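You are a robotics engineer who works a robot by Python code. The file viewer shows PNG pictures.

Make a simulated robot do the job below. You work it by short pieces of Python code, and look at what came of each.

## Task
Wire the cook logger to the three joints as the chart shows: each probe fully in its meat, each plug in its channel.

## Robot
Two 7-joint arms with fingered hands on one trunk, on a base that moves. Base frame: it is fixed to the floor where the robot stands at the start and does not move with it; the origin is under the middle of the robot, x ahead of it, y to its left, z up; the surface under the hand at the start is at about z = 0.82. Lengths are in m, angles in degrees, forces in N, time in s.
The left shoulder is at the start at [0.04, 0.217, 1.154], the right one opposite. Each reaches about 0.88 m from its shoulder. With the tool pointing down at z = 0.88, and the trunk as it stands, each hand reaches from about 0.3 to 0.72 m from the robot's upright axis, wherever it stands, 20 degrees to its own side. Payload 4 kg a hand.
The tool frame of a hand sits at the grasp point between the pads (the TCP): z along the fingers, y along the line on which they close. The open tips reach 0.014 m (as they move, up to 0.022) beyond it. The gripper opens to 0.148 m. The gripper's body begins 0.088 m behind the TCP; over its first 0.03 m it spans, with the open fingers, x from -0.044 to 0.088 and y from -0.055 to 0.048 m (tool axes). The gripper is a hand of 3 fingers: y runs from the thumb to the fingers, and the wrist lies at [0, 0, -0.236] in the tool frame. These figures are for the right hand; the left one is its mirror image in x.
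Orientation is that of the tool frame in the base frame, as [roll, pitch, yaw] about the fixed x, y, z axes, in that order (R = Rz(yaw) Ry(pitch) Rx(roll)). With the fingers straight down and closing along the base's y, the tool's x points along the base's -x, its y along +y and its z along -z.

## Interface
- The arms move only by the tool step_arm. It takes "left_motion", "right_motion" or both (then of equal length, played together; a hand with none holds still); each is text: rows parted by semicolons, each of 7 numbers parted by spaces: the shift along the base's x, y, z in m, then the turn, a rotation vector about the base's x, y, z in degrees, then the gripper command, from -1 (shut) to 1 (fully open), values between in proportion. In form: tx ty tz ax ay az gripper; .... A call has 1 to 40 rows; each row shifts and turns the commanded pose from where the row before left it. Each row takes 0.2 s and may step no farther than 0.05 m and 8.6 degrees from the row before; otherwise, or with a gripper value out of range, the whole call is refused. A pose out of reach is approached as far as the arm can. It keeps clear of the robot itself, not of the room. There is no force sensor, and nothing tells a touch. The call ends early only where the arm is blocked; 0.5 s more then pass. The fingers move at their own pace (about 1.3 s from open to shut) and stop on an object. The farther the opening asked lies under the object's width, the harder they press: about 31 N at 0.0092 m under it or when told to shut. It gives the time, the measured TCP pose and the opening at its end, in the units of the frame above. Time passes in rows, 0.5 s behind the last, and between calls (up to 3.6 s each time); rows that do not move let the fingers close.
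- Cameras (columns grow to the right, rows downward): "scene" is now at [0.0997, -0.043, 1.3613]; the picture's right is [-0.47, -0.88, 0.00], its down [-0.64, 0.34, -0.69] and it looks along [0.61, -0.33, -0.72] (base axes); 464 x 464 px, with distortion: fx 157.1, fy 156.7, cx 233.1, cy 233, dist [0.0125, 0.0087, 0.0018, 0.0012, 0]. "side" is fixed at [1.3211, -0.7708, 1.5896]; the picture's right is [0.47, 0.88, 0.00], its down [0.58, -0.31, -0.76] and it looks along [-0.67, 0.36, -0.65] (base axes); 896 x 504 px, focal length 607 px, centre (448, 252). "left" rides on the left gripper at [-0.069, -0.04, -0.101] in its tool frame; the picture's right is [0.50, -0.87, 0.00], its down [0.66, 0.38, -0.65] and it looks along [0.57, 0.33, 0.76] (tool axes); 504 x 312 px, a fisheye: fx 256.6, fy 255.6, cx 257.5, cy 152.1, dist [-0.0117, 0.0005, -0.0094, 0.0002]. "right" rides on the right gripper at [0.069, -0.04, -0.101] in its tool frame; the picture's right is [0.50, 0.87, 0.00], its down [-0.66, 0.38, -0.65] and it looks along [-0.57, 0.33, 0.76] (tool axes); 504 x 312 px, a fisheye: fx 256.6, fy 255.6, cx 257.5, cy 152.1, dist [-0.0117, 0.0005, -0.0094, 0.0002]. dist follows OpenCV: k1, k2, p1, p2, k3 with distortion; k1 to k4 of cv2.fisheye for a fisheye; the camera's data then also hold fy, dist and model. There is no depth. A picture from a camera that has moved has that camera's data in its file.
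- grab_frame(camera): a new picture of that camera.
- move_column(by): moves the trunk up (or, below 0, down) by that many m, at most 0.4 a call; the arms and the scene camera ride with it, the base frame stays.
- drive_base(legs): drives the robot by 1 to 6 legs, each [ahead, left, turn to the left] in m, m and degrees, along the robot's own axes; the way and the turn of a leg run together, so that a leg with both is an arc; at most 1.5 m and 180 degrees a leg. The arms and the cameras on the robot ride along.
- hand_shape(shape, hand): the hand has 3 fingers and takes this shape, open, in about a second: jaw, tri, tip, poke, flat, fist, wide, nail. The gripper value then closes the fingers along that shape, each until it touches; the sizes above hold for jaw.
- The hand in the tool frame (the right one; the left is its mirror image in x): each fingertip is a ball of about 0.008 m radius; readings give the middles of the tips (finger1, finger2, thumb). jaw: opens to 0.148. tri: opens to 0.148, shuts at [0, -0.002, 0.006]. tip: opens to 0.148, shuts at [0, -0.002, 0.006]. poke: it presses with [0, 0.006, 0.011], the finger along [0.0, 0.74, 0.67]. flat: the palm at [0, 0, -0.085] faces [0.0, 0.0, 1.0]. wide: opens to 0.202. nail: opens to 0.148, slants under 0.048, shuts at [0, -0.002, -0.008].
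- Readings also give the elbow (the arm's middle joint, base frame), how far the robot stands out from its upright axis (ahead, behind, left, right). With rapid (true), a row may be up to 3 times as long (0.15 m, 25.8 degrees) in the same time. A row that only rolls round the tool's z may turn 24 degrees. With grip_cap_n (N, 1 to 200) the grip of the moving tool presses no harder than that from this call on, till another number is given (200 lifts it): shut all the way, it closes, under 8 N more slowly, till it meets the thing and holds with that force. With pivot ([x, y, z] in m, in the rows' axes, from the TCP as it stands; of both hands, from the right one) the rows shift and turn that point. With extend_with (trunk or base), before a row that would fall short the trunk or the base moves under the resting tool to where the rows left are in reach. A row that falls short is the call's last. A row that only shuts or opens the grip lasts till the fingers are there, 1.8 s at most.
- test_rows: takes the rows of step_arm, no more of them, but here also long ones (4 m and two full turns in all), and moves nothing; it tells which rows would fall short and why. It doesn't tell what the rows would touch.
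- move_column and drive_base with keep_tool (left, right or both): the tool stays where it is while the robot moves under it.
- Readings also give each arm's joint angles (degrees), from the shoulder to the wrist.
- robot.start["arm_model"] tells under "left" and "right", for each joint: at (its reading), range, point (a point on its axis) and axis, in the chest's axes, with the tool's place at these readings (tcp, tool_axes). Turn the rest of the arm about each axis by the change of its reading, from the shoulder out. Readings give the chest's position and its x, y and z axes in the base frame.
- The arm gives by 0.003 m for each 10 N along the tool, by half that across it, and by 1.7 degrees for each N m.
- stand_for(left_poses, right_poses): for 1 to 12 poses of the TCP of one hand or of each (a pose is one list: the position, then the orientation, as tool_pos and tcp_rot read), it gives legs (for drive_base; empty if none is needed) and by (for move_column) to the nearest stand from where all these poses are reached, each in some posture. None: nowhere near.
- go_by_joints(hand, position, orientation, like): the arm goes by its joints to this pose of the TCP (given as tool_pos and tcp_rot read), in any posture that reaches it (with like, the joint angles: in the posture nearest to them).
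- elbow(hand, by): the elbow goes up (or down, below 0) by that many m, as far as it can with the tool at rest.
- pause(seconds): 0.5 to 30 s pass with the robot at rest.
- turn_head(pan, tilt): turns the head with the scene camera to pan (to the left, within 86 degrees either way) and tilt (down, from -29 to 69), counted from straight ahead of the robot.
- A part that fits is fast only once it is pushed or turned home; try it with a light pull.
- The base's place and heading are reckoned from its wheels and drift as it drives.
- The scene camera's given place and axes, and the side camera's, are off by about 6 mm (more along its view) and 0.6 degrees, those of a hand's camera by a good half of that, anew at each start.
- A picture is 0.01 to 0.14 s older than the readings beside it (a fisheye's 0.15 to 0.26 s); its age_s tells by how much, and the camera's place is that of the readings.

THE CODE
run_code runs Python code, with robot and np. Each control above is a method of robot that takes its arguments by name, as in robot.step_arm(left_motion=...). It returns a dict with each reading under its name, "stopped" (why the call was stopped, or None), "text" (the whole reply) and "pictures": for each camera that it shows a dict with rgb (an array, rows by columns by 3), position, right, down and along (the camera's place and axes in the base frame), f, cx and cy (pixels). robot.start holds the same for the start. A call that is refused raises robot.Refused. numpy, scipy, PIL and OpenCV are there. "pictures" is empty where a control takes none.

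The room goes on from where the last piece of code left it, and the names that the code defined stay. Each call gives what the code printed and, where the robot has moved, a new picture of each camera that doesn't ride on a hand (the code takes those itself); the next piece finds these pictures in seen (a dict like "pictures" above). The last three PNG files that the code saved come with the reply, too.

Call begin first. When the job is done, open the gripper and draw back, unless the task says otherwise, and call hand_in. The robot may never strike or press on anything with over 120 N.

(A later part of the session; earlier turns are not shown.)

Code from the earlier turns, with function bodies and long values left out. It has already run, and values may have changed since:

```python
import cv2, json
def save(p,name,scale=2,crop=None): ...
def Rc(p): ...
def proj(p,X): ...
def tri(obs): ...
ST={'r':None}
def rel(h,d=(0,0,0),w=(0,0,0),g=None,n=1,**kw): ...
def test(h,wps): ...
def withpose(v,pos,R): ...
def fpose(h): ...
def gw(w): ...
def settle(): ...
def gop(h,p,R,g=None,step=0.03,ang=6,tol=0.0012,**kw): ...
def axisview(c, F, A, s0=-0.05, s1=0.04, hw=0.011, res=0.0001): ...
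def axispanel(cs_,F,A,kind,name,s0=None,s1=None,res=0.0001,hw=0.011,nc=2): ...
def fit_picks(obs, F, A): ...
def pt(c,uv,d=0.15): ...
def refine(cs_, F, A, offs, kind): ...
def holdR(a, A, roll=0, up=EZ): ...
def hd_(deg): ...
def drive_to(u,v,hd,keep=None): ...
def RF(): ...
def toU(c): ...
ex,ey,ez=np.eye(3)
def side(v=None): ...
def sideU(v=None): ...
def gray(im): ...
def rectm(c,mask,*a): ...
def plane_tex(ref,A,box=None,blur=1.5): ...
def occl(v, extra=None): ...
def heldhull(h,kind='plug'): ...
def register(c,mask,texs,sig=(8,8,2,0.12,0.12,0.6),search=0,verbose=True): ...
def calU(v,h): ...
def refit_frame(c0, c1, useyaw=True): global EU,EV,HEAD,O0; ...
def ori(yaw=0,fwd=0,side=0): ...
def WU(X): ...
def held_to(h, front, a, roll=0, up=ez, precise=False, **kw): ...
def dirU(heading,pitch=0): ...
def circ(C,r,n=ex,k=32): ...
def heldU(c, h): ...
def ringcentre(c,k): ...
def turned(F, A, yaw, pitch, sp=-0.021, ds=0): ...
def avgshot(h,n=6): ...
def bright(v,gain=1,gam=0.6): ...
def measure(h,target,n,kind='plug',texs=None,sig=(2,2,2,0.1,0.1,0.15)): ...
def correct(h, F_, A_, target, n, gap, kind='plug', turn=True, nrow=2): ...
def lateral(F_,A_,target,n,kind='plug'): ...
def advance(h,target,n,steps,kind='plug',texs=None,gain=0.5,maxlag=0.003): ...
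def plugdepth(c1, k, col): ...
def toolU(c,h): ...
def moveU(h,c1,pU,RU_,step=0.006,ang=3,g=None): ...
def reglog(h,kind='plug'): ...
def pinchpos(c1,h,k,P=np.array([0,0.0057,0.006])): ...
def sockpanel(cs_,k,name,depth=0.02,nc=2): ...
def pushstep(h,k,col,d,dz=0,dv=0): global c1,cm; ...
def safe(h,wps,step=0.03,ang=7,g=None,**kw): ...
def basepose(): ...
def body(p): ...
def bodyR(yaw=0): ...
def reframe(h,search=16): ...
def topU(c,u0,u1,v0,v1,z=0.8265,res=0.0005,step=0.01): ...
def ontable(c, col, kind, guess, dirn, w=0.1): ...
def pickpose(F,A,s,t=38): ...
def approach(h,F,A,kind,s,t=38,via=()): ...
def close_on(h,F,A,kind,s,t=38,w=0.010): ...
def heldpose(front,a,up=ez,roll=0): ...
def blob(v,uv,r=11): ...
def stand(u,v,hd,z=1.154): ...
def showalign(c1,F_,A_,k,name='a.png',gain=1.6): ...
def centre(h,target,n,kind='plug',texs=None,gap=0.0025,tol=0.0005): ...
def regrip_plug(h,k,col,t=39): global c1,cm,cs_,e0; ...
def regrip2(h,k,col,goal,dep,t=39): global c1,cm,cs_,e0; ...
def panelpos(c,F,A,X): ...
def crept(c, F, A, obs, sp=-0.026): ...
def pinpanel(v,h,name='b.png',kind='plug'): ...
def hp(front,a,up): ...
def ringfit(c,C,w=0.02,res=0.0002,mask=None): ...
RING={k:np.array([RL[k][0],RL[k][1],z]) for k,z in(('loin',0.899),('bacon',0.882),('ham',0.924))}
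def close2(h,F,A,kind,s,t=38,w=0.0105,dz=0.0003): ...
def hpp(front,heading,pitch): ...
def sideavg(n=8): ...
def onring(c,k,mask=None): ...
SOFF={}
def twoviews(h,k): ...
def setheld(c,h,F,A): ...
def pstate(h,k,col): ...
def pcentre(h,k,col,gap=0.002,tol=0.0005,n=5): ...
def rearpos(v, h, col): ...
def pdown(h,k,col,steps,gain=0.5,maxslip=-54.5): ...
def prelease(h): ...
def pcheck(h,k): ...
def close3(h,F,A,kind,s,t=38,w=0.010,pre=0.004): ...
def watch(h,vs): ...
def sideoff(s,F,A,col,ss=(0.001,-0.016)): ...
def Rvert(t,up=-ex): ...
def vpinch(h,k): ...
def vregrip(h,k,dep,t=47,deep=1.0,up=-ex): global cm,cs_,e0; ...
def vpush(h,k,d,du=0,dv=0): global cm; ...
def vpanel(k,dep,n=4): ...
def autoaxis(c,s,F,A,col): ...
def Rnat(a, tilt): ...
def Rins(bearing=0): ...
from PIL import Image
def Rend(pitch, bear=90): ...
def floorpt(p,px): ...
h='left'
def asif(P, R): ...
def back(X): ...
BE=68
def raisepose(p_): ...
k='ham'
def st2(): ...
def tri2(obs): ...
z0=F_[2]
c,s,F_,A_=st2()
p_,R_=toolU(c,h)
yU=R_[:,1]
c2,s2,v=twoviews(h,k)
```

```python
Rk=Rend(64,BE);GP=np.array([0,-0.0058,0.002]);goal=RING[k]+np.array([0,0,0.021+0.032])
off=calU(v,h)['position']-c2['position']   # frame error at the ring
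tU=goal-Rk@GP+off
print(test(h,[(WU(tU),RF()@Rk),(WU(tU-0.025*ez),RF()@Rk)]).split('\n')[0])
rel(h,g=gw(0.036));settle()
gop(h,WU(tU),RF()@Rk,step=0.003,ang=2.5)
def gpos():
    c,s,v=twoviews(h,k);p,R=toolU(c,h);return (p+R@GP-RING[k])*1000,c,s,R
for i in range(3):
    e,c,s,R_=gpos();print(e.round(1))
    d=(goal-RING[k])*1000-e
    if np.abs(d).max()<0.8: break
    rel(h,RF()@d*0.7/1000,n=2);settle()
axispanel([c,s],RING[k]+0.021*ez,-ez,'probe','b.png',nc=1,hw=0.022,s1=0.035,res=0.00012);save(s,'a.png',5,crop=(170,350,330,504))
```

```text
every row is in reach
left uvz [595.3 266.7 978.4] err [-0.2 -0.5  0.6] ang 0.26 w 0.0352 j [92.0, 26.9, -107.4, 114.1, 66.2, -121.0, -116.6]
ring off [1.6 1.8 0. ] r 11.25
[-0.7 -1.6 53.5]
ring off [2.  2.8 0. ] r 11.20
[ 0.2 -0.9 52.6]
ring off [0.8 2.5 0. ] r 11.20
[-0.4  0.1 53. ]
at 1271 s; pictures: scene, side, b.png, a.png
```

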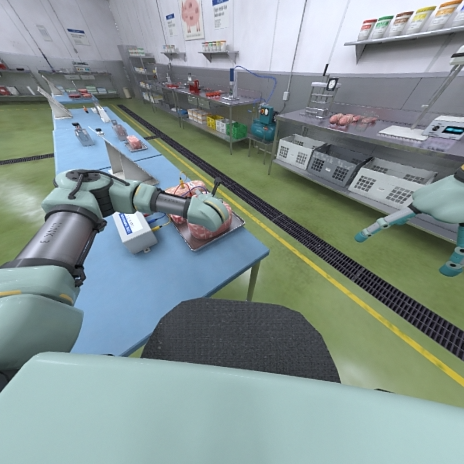

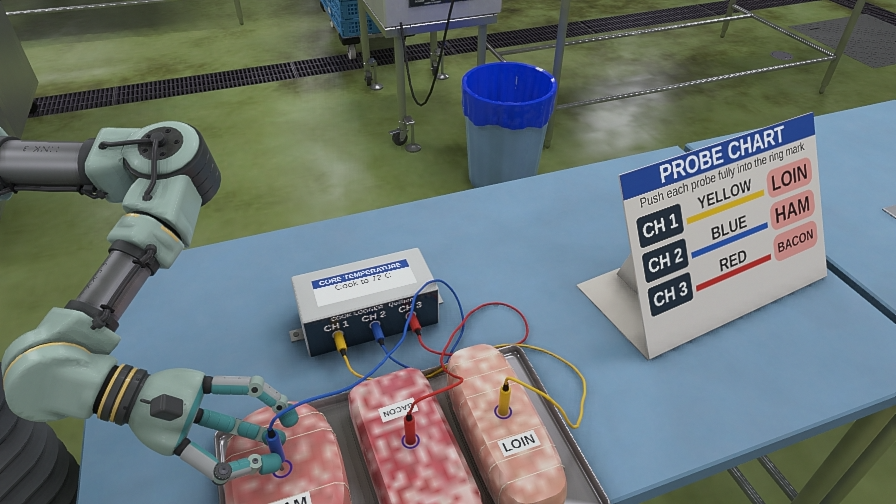

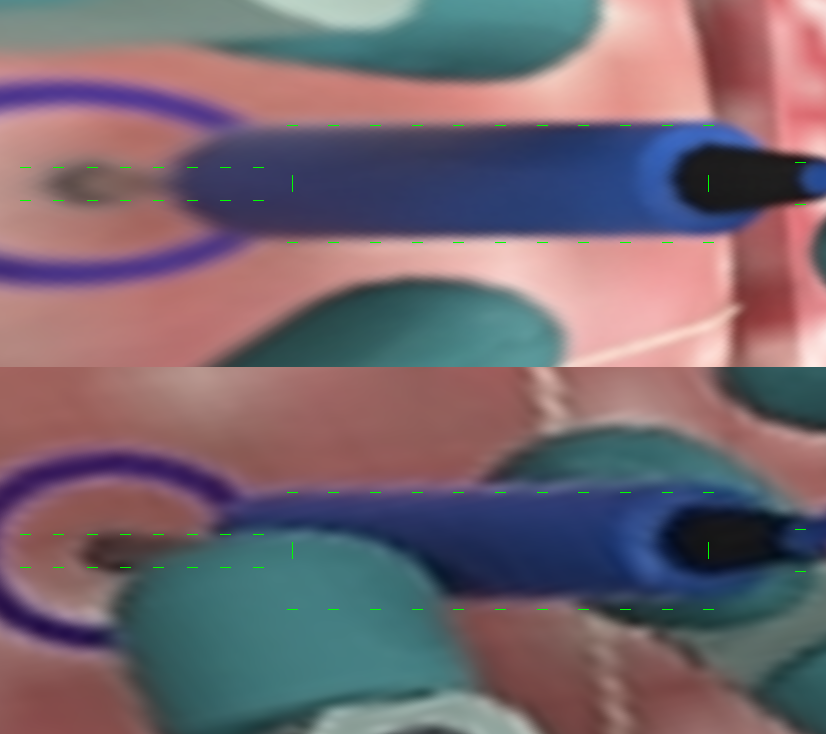

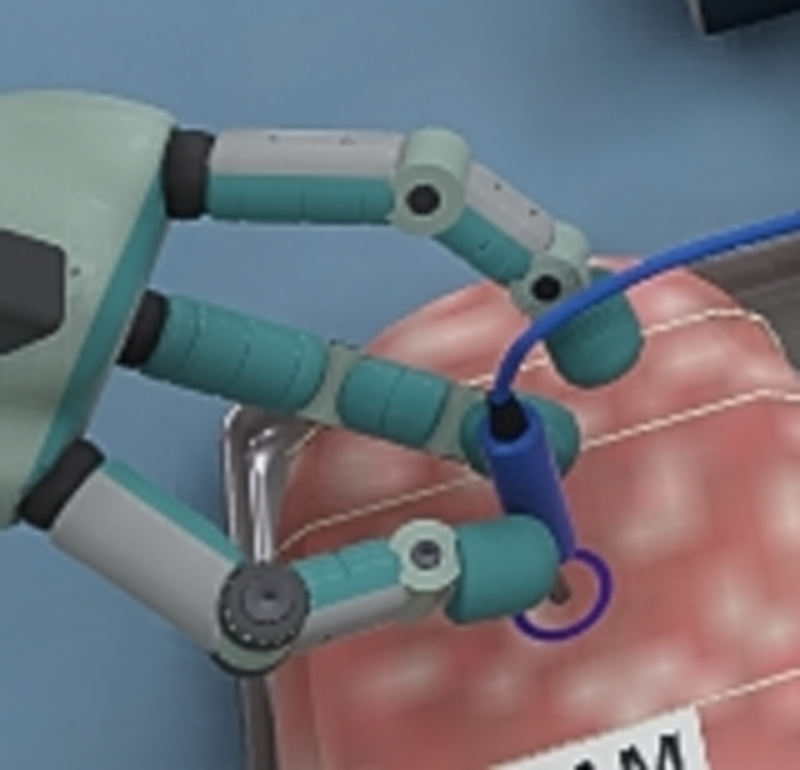

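```python
def hmask(c,r=0.0085):
    th=np.linspace(0,2*np.pi,16);P=np.vstack([RING[k]+np.c_[r*np.cos(th),r*np.sin(th),np.full(16,z)] for z in(0.0,0.075)])
    m=np.zeros(c['rgb'].shape[:2],np.uint8);cv2.fillConvexPoly(m,cv2.convexHull(proj(c,P).astype(np.int32)),255);return m
def gpos():
    v=avgshot(h,4);c=calU(v,h);c,d,r_=onring(c,k,mask=hmask(c));c,d2,r_=onring(c,k,mask=hmask(c));s=sideavg();s=withpose(s,s['position']-SOFF[k]/1000,Rc(s))
    p,R=toolU(c,h);print('ring off',(d+d2).round(1),'r %.2f'%r_,end=' ');return (p+R@GP-RING[k])*1000,c,s,R
e,c,s,R_=gpos();print(e.round(1));L=[c,s]
rel(h,g=gw(0.023));settle();e,c,s,R_=gpos();print(e.round(1),ST['r'][h+'_width'],ST['r'][h+'_fingertips']);L+=[c,s]
rel(h,RF()@(-0.0015*R_[:,1]),n=3,g=-1);rel(h);settle();e,c,s,R_=gpos();print(e.round(1),ST['r'][h+'_width'],ST['r'][h+'_fingertips']);L+=[c,s]
axispanel(L,RING[k]+0.021*ez,-ez,'probe','b.png',nc=2,hw=0.016,s1=0.035,res=0.00012);save(s,'a.png',5,crop=(170,350,330,504))
```

```text
ring off [1.  1.7 0. ] r 10.83 [-0.5  0.9 53. ]
ring off [0.8 1.8 0. ] r 10.99 [-0.4  0.8 53.1] 0.0213 [[-0.014, 0.0085, 0.0055], [0.0165, 0.0091, 0.005], [0.0, -0.018, 0.0064]]
ring off [1.  2.1 0. ] r 11.01 [ 1.   2.4 53.1] 0.0191 [[-0.0061, 0.0039, 0.0011], [0.0051, 0.0065, 0.001], [0.0004, -0.0148, 0.0045]]
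at 1274 s; pictures: scene, side, b.png, a.png
```

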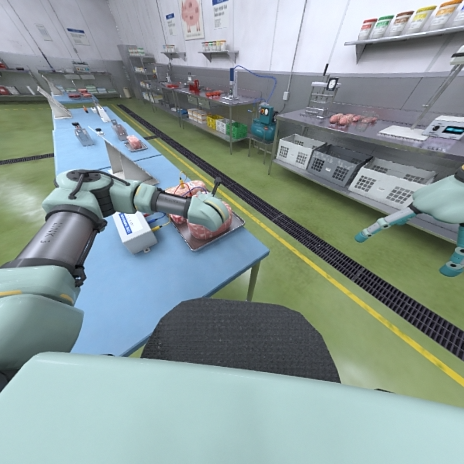

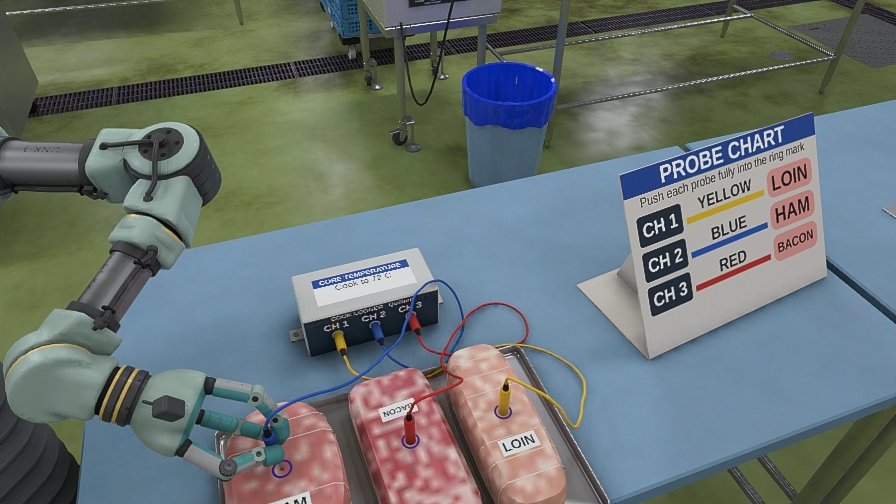

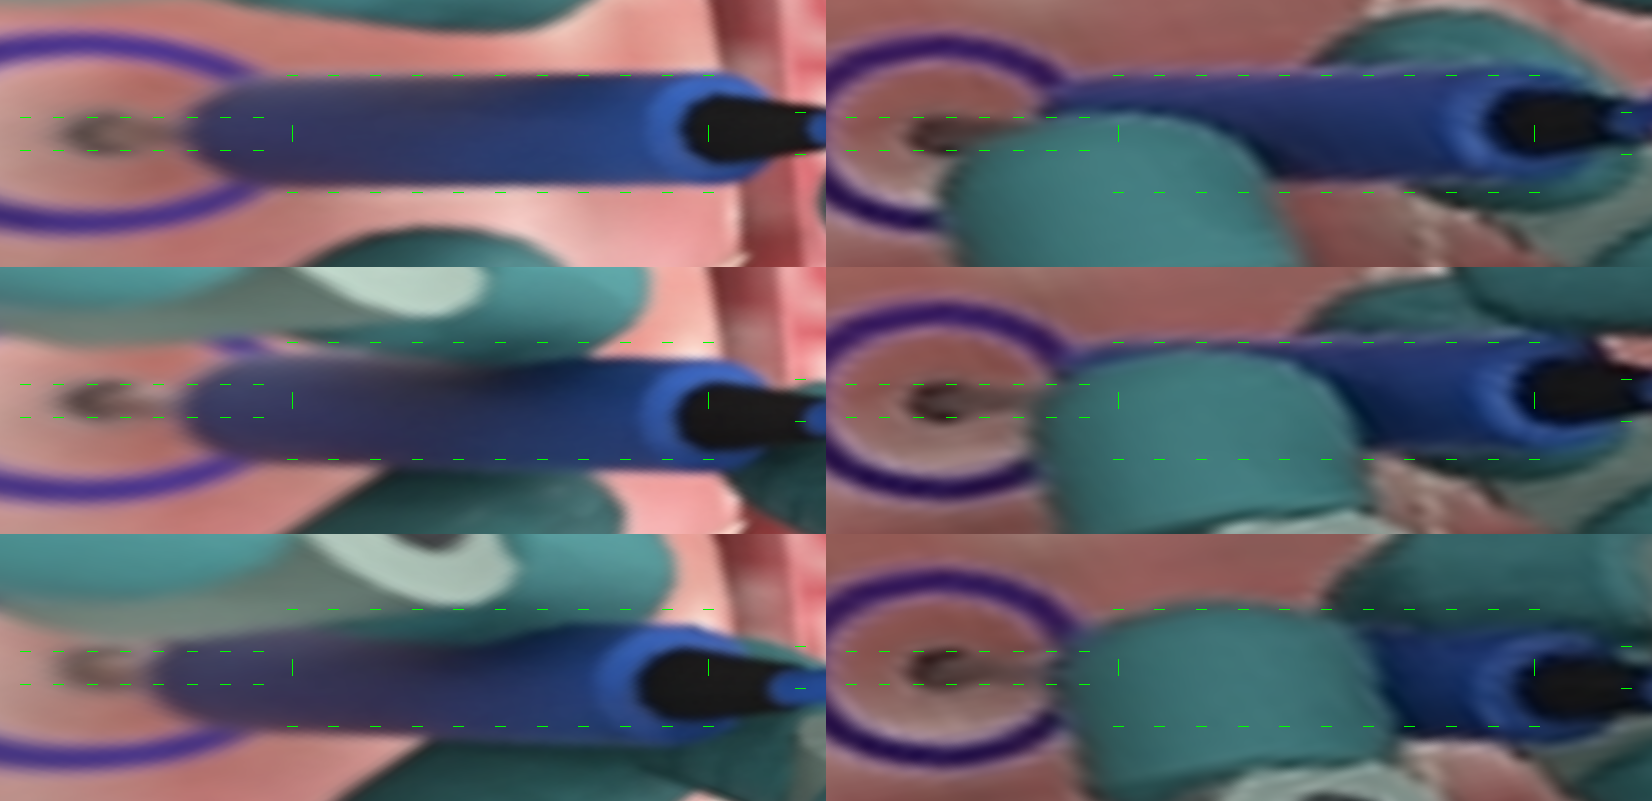

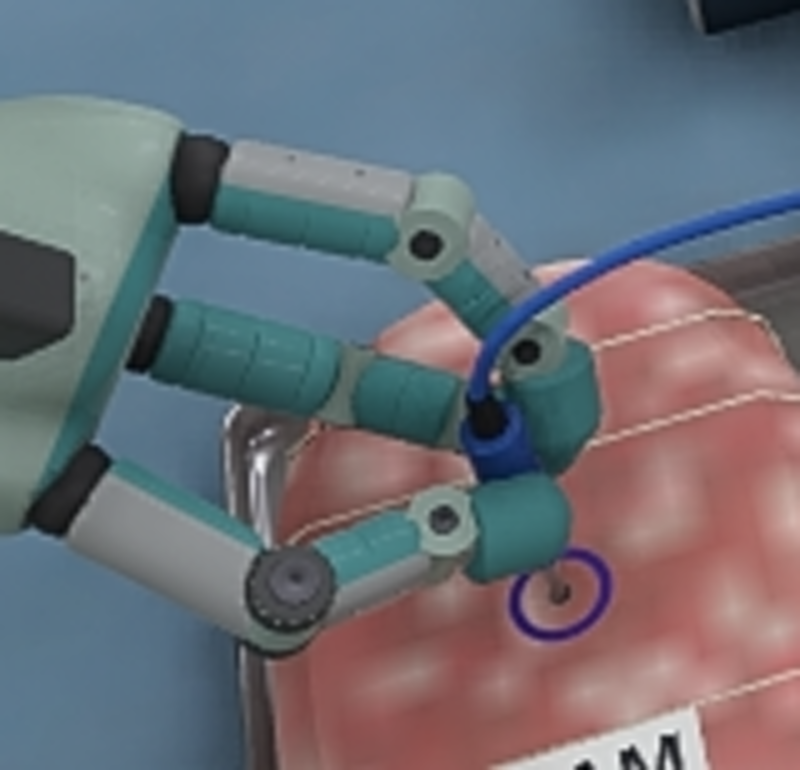

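```python
def topoff(c,s,dep):
    out=[];E=[]
    for cam in(c,s):
        res=0.00015;hw=0.009;F_=RING[k]+(40-dep)/1000*ez;im,e=axisview(cam,F_,-ez,-0.066,-0.036,hw,res);f=im.astype(float)
        m=((f.max(-1)<48)&(f.max(-1)-f.min(-1)<14)).astype(np.uint8);m=cv2.morphologyEx(m,cv2.MORPH_OPEN,np.ones((9,9),np.uint8))
        n_,lab,st_,ce=cv2.connectedComponentsWithStats(m)
        if n_<2: return None
        i=1+np.argmax(st_[1:,4]);out.append((ce[i][1]*res-hw,-0.036-st_[i,0]*res));E.append(e[:2])
    d=np.linalg.solve(np.array(E),[o[0] for o in out])*1000;return d,[round(o[1]*1000,1) for o in out]
print([topoff(L[i],L[i+1],19) for i in(0,2,4)])
L=[]
for i in range(3):
    d,_=topoff(c,s,19)
    if np.linalg.norm(d)<0.6: break
    rel(h,RF()@np.r_[-0.8*d,0]/1000,n=2);settle();e,c,s,R_=gpos();print(e.round(1),topoff(c,s,19),ST['r'][h+'_width']);L+=[c,s]
axispanel(L,RING[k]+0.021*ez,-ez,'probe','b.png',nc=2,hw=0.016,s1=0.035,res=0.00012)
```

```text
[(array([0.3084, 1.426 ]), [np.float64(-48.2), np.float64(-47.2)]), (array([-2.3413,  1.125 ]), [np.float64(-47.6), np.float64(-50.7)]), (array([-1.7705, -2.8813]), [np.float64(-42.9), np.float64(-50.4)])]
ring off [2.1 1.8 0. ] r 10.96 [ 1.4  3.2 52.6] (array([-1.0837, -2.7333]), [np.float64(-42.4), np.float64(-49.4)]) 0.0192
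ring off [1.1 0.7 0. ] r 11.20 [ 4.5  8.3 52.5] (array([-1.8786, -3.6969]), [np.float64(-41.4), np.float64(-51.4)]) 0.0185
ring off [ 0.8 -0.9  0. ] r 10.75 [ 5.9 10.5 51.6] (array([-0.8508, -2.7743]), [np.float64(-43.6), np.float64(-50.7)]) 0.0112
at 1279 s; pictures: scene, side, b.png
```

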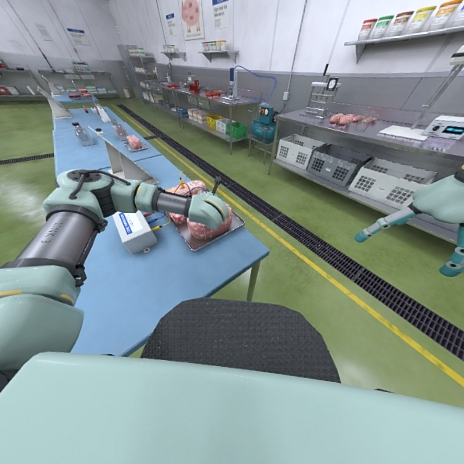

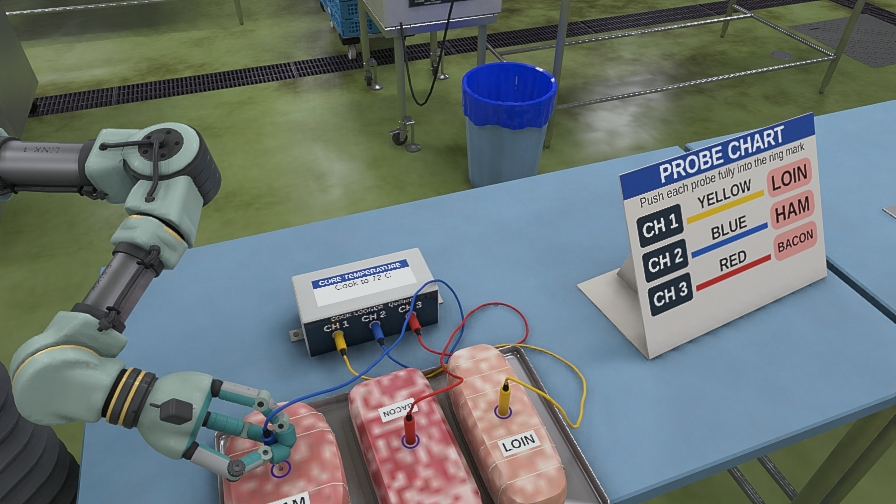

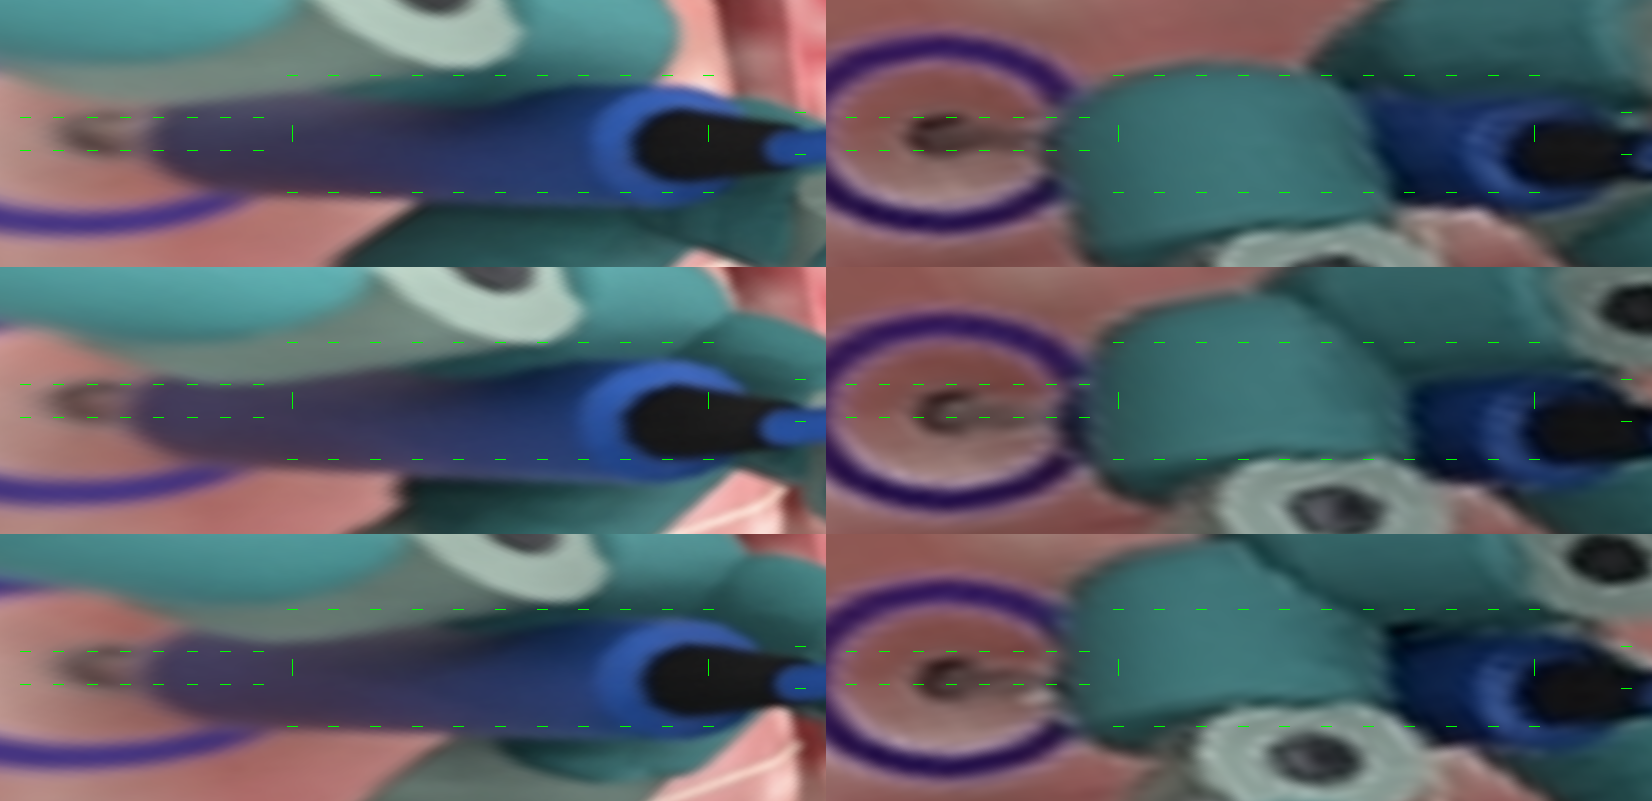

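```python
rel(h,g=gw(0.036));settle()
rel(h,RF()@np.array([-0.0055,-0.010,0.001]),n=4);settle()
e,c,s,R_=gpos();print(e.round(1),topoff(c,s,19),ST['r'][h+'_width'])
s0=sideavg()
for kk in RING: print(kk,((ringfit(s0,RING[kk])[0]-RING[kk])*1000-SOFF[kk]).round(2))
axispanel([c,s],RING[k]+0.021*ez,-ez,'probe','b.png',nc=1,hw=0.022,s1=0.035,res=0.00012);save(s,'a.png',5,crop=(170,350,330,504))
```

```text
ring off [1.5 0.4 0. ] r 10.82 [-0.4 -0.4 54.2] (array([-0.4214,  0.3504]), [np.float64(-48.9), np.float64(-49.2)]) 0.0376
loin [ 0.13 -0.07  0.  ]
bacon [ 0.1  -0.13  0.  ]
ham [-2.13 -2.4   0.  ]
at 1282 s; pictures: scene, side, b.png, a.png
```

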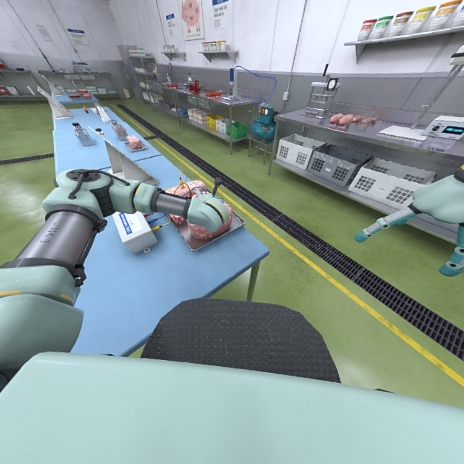

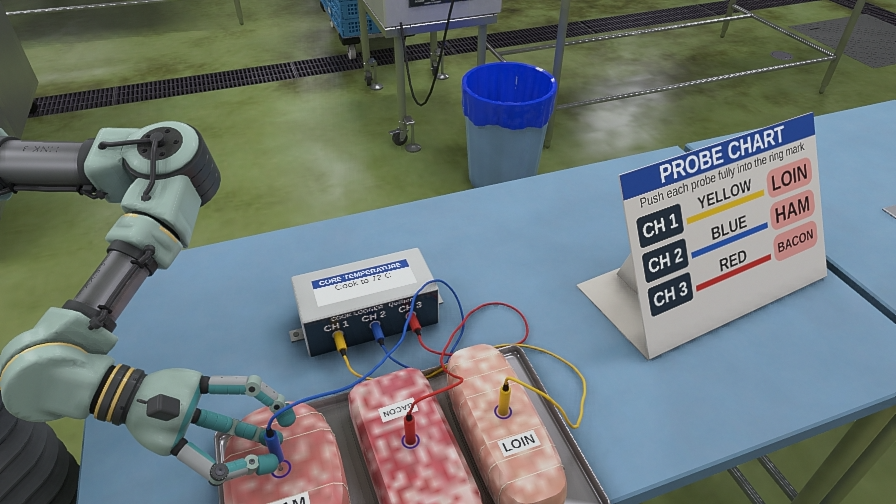

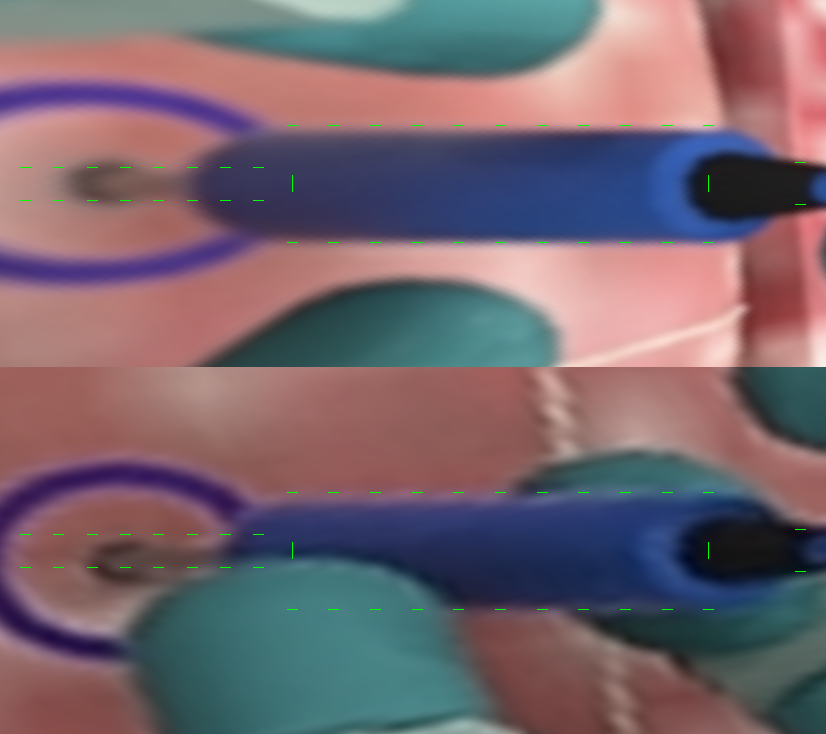

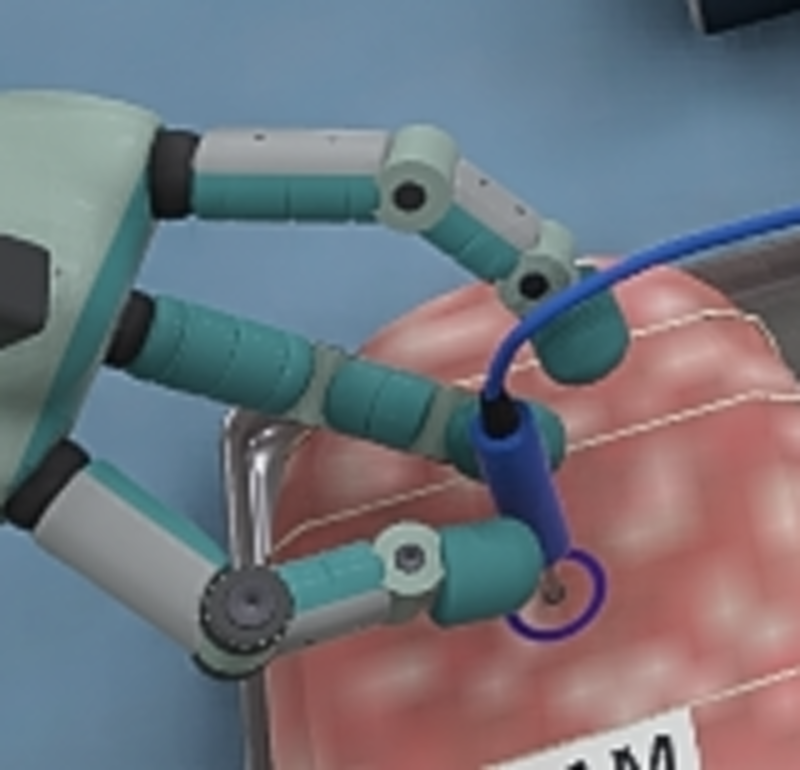

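```python
RING['ham']=RING['ham']+[-0.0004,-0.0013,0]
Rk=Rend(68,BE);GP=np.array([0,-0.0061,0.0074]);goal=RING[k]+np.array([0,0,0.021+0.033])
e,c,s,R_=gpos();p_,_=toolU(c,h);pw,Rw=fpose(h)
gop(h,pw+RF()@(goal-Rk@GP-p_),RF()@Rk,step=0.003,ang=2)
for i in range(3):
    e,c,s,R_=gpos();print(e.round(1))
    d=(goal-RING[k])*1000-e
    if np.abs(d).max()<0.7: break
    if i<2: rel(h,RF()@d*0.7/1000,n=2);settle()
L=[c,s];print(topoff(c,s,19))
fol=RF()@(R_@np.array([0,-0.003,0.0022]))
if np.abs(d).max()<1.2:
  for w_,f_ in((0.023,0),(0.019,0.35),(0.015,0.35),(0,0.3)):
    rel(h,fol*f_,n=2,g=gw(w_));settle();e,c,s,R_=gpos();t_=topoff(c,s,19);print(w_,e.round(1),t_,ST['r'][h+'_width'],ST['r'][h+'_fingertips']);L+=[c,s]
    if t_ is None or np.abs(t_[0]).max()>3: break
axispanel(L[-6:],RING[k]+0.021*ez,-ez,'probe','b.png',nc=2,hw=0.016,s1=0.035,res=0.00012);save(s,'a.png',5,crop=(170,350,330,504))
```

```text
ring off [1.9 1.7 0. ] r 10.82 left uvz [592.8 262.8 981.4] err [-0.9  0.5  0.6] ang 0.15 w 0.0376 j [90.8, 26.1, -108.6, 115.5, 64.6, -126.7, -111.4]
ring off [0.9 1.8 0. ] r 10.81 [ 0.1  0.5 54.6]
(array([-0.5772,  1.4563]), [np.float64(-49.2), np.float64(-48.3)])
ring off [1.  2.2 0. ] r 10.92 0.023 [ 0.2 -0.1 54.6] (array([-0.9207,  2.0479]), [np.float64(-49.5), np.float64(-48.3)]) 0.0249 [[-0.0161, 0.0092, 0.005], [0.0152, 0.0085, 0.0048], [0.0007, -0.0184, 0.0054]]
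ring off [1.3 1.9 0. ] r 11.01 0.019 [ 0.  -0.1 54.4] (array([-0.8609,  1.8555]), [np.float64(-49.4), np.float64(-48.3)]) 0.0209 [[-0.0099, 0.0075, 0.0025], [0.0098, 0.0073, 0.0028], [0.0001, -0.0182, 0.0048]]
ring off [1.6 1.9 0. ] r 10.92 0.015 [ 1.6  0.3 55.2] (array([0.8962, 1.9615]), [np.float64(-49.5), np.float64(-45.8)]) 0.0178 [[-0.0068, 0.0071, 0.0028], [0.0056, 0.0073, 0.0017], [-0.0004, -0.0172, 0.0053]]
ring off [0.7 2.2 0. ] r 11.01 0 [ 2.   0.6 54.7] (array([0.9887, 2.1525]), [np.float64(-49.0), np.float64(-45.4)]) 0.0184 [[-0.0061, 0.0063, 0.0022], [0.0045, 0.0067, 0.0015], [0.0, -0.0166, 0.0043]]
at 1292 s; pictures: scene, side, b.png, a.png
```

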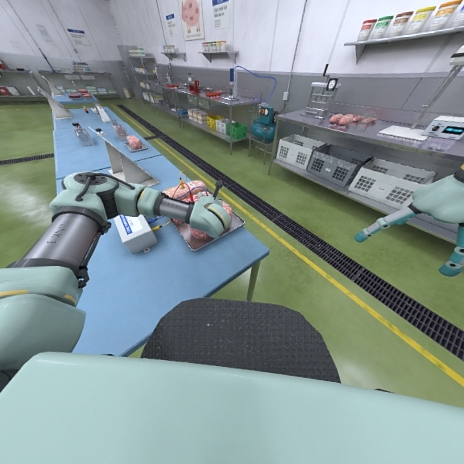

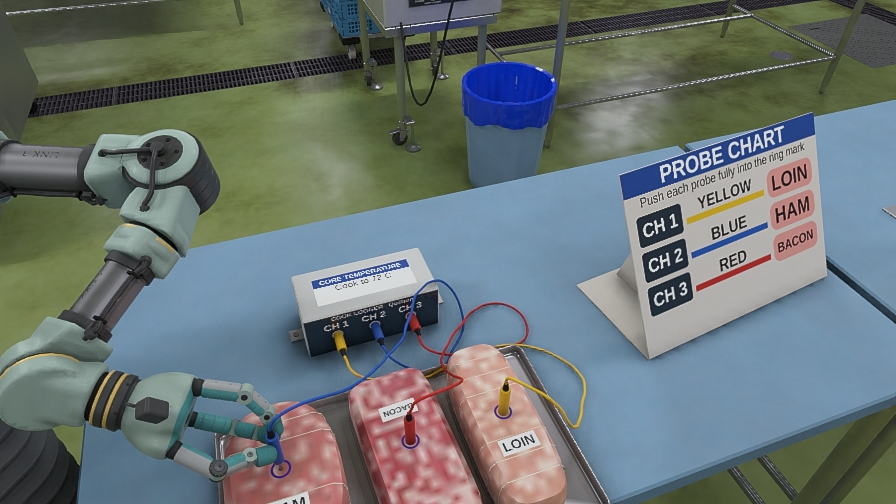

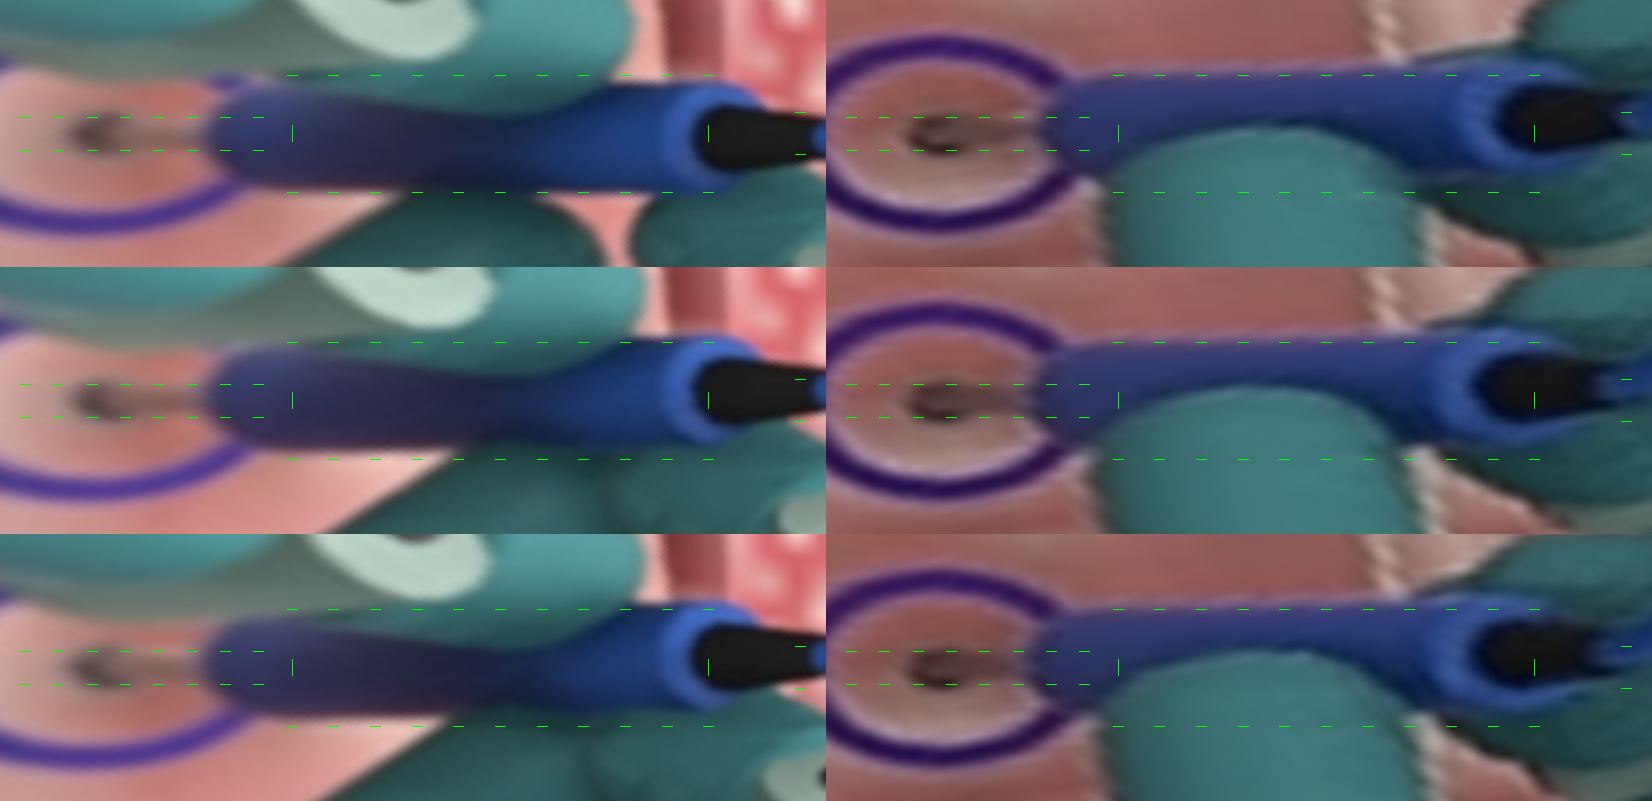

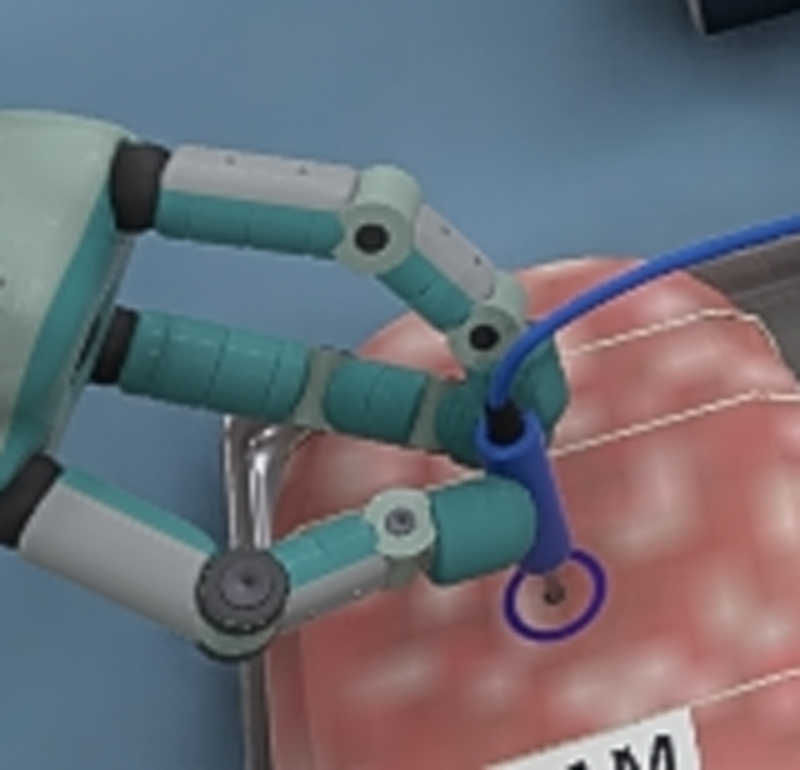

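```python
e0=e.copy();cm=np.zeros(3);L=[c,s];DEP=19
def gpush(d,du=0,dv=0):
    global cm,e,c,s,R_
    rel(h,RF()@np.array([du,dv,-d])/1000,n=max(2,int(np.ceil(d/1.5))));settle();cm=cm+[du,dv,-d];e,c,s,R_=gpos();L.extend([c,s]);dep=DEP+e0[2]-e[2]
    t_=topoff(c,s,dep);print('at',e.round(1),'give',(e-e0-cm).round(1),'dep %.1f'%dep,None if t_ is None else (t_[0].round(1),[float(x) for x in t_[1]]),ST['r'][h+'_width']);return dep
def gpanel(n=6): axispanel(L[-n:],RING[k],-ez,'probe','b.png',nc=2,hw=0.015,s1=0.018,s0=-0.082,res=0.00012)
gpush(0,-0.8,-1.5);gpush(3);gpanel()
```

```text
ring off [1.9 0.9 0. ] r 10.91 at [ 2.   0.3 54.2] give [ 0.8  1.1 -0.5] dep 19.5 (array([1.2, 1. ]), [-48.2, -45.8]) 0.0181
ring off [0.7 2.3 0. ] r 10.93 at [ 0.6 -0.3 52.2] give [-0.6  0.5  0.4] dep 21.6 (array([-0.5,  0.6]), [-47.8, -47.4]) 0.0175
at 1295 s; pictures: scene, side, b.png
```

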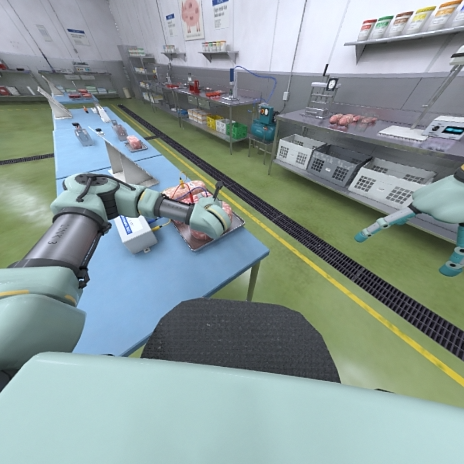

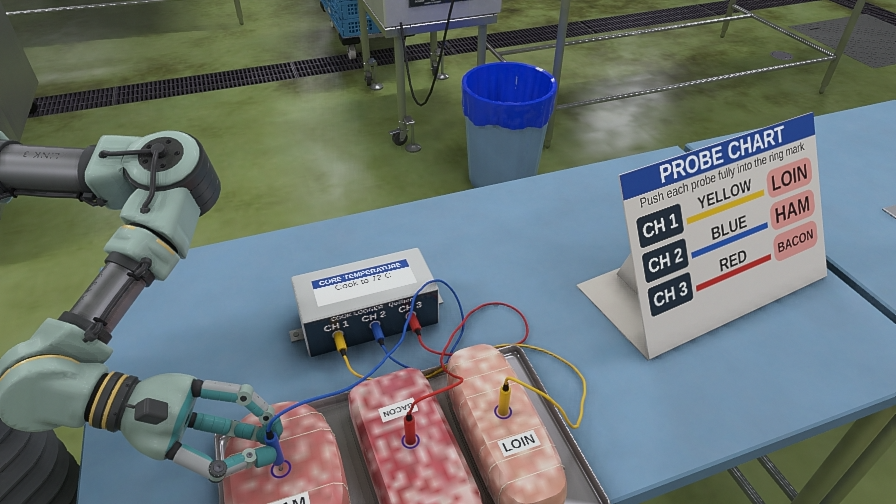

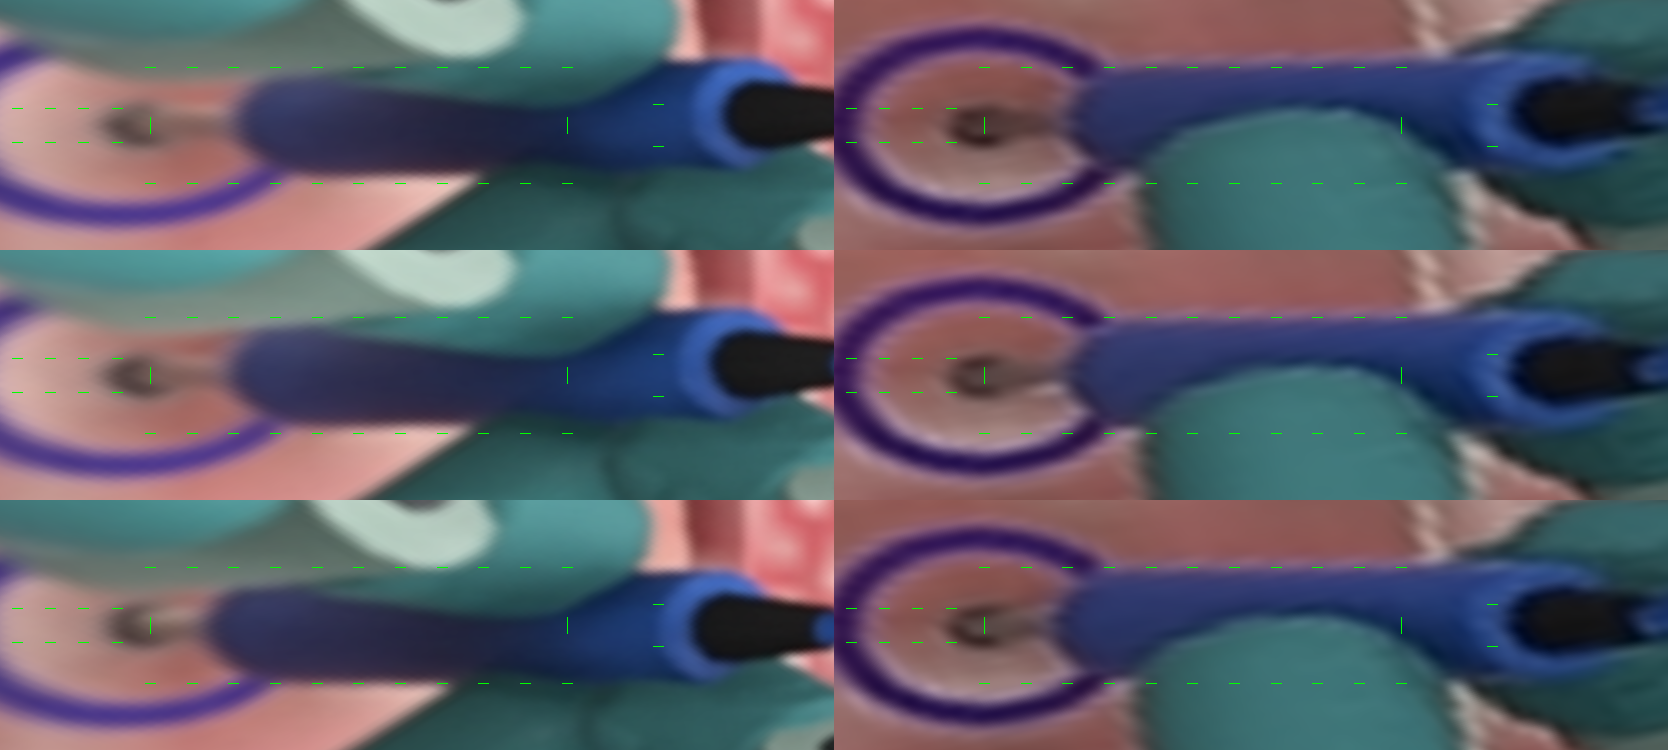

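```python
for i in range(3):
    dep=gpush(3);gv=e-e0-cm;t_=topoff(c,s,dep)
    if gv[2]>4.5 or t_ is None or np.abs(t_[0]).max()>1.8 or ST['r'][h+'_width']<0.015: break
print(ST['r'][h+'_fingertips']);gpanel()
```

```text
ring off [1.5 0.3 0. ] r 10.94 at [ 1.   0.1 49.8] give [-0.2  1.   1. ] dep 24.0 (array([0.3, 0.8]), [-48.6, -47.6]) 0.0175
ring off [1.4 1.9 0. ] r 11.14 at [ 1.  -0.2 48.8] give [-0.2  0.7  3.1] dep 24.9 (array([0.3, 1. ]), [-48.3, -46.5]) 0.0181
ring off [2.1 2.  0. ] r 11.12 at [ 1.3 -0.3 45.5] give [0.1 0.5 2.7] dep 28.3 (array([0.7, 0.6]), [-48.0, -46.3]) 0.0181
[[-0.0061, 0.0063, 0.0022], [0.0048, 0.0054, 0.0023], [0.0, -0.0166, 0.0043]]
at 1300 s; pictures: scene, side, b.png
```

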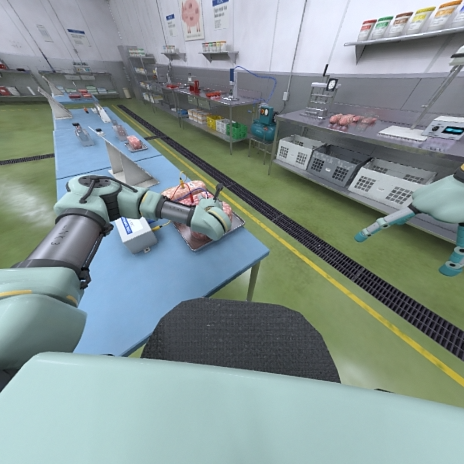

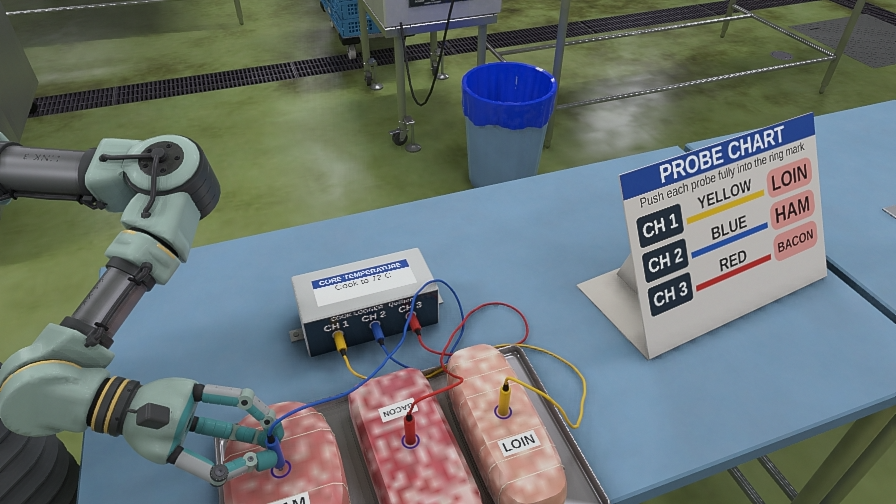

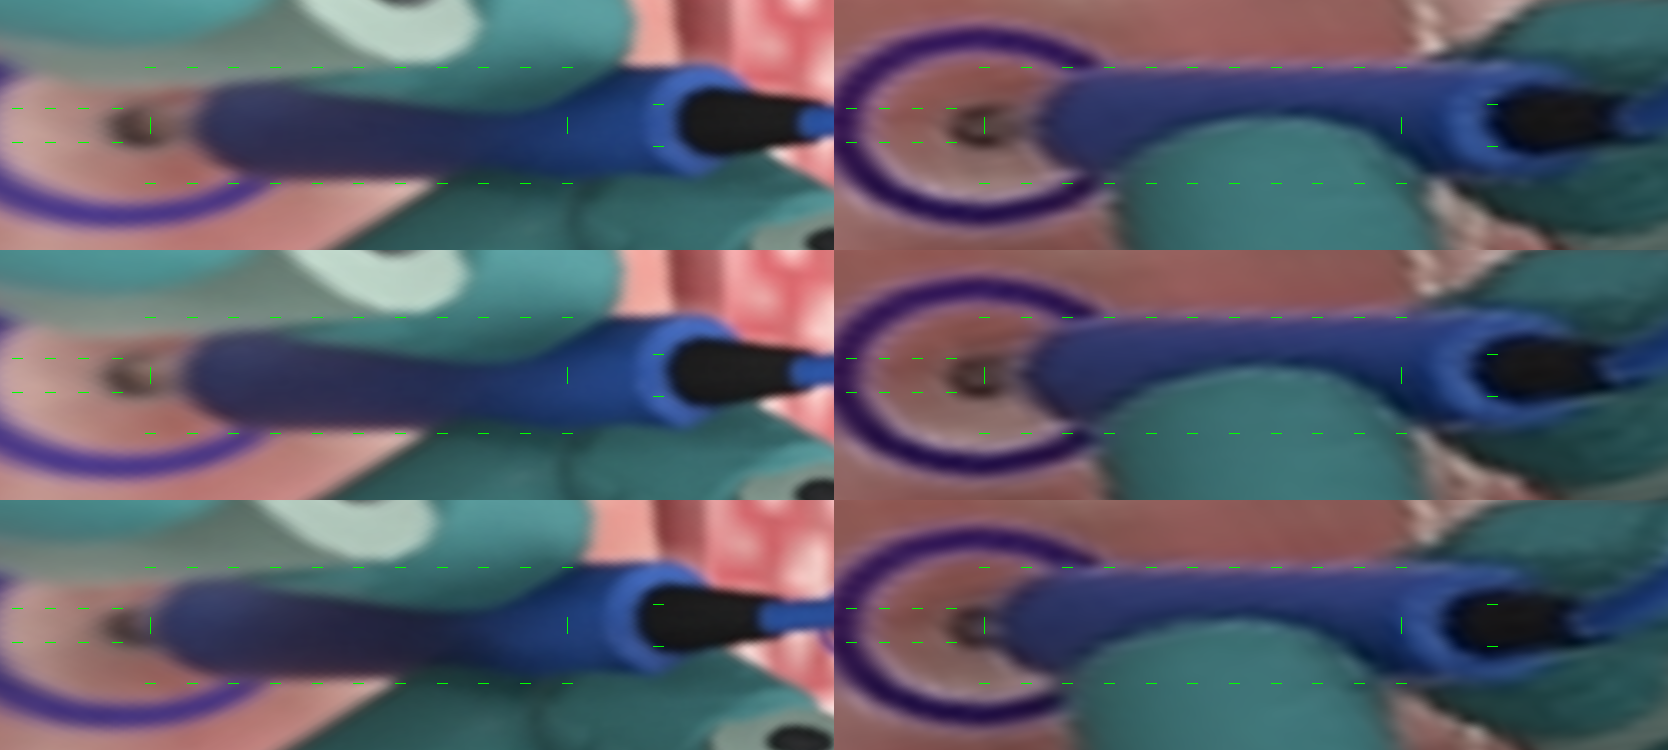

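```python
for i in range(4):
    t_=topoff(c,s,dep);du,dv=np.clip(-0.4*t_[0],-0.4,0.4)
    dep=gpush(3,du,dv);gv=e-e0-cm;t_=topoff(c,s,dep)
    if gv[2]>5 or t_ is None or np.abs(t_[0]).max()>1.8 or ST['r'][h+'_width']<0.015: break
print(ST['r'][h+'_fingertips']);gpanel()
p_,R_=toolU(c,h);print('knuckle centre z',(p_+R_@np.array([0.0384,0.0253,-0.0397]))*1000)
```

```text
ring off [0.6 1.2 0. ] r 11.02 at [ 0.9  0.5 40.8] give [0.  1.6 1.1] dep 32.9 (array([0.4, 0.8]), [-48.9, -47.8]) 0.0182
ring off [2.1 2.5 0. ] r 11.30 at [ 0.8 -0.5 39.8] give [0.  1.  3.1] dep 33.9 (array([0.1, 1.1]), [-47.8, -46.3]) 0.0183
ring off [1.3 1.8 0. ] r 11.10 at [ 0.7 -0.2 35.1] give [-0.1  1.6  1.4] dep 38.6 (array([0.2, 0.4]), [-48.0, -47.2]) 0.0176
ring off [1.6 2.9 0. ] r 11.12 at [ 1.  -1.2 33.9] give [0.3 0.8 3.2] dep 39.8 (array([0.5, 0.1]), [-46.9, -45.8]) 0.0174
[[-0.0059, 0.0057, 0.0025], [0.0048, 0.0054, 0.0023], [0.0, -0.0166, 0.0043]]
knuckle centre z [550.3028 221.4104 939.4232]
at 1306 s; pictures: scene, side, b.png
```

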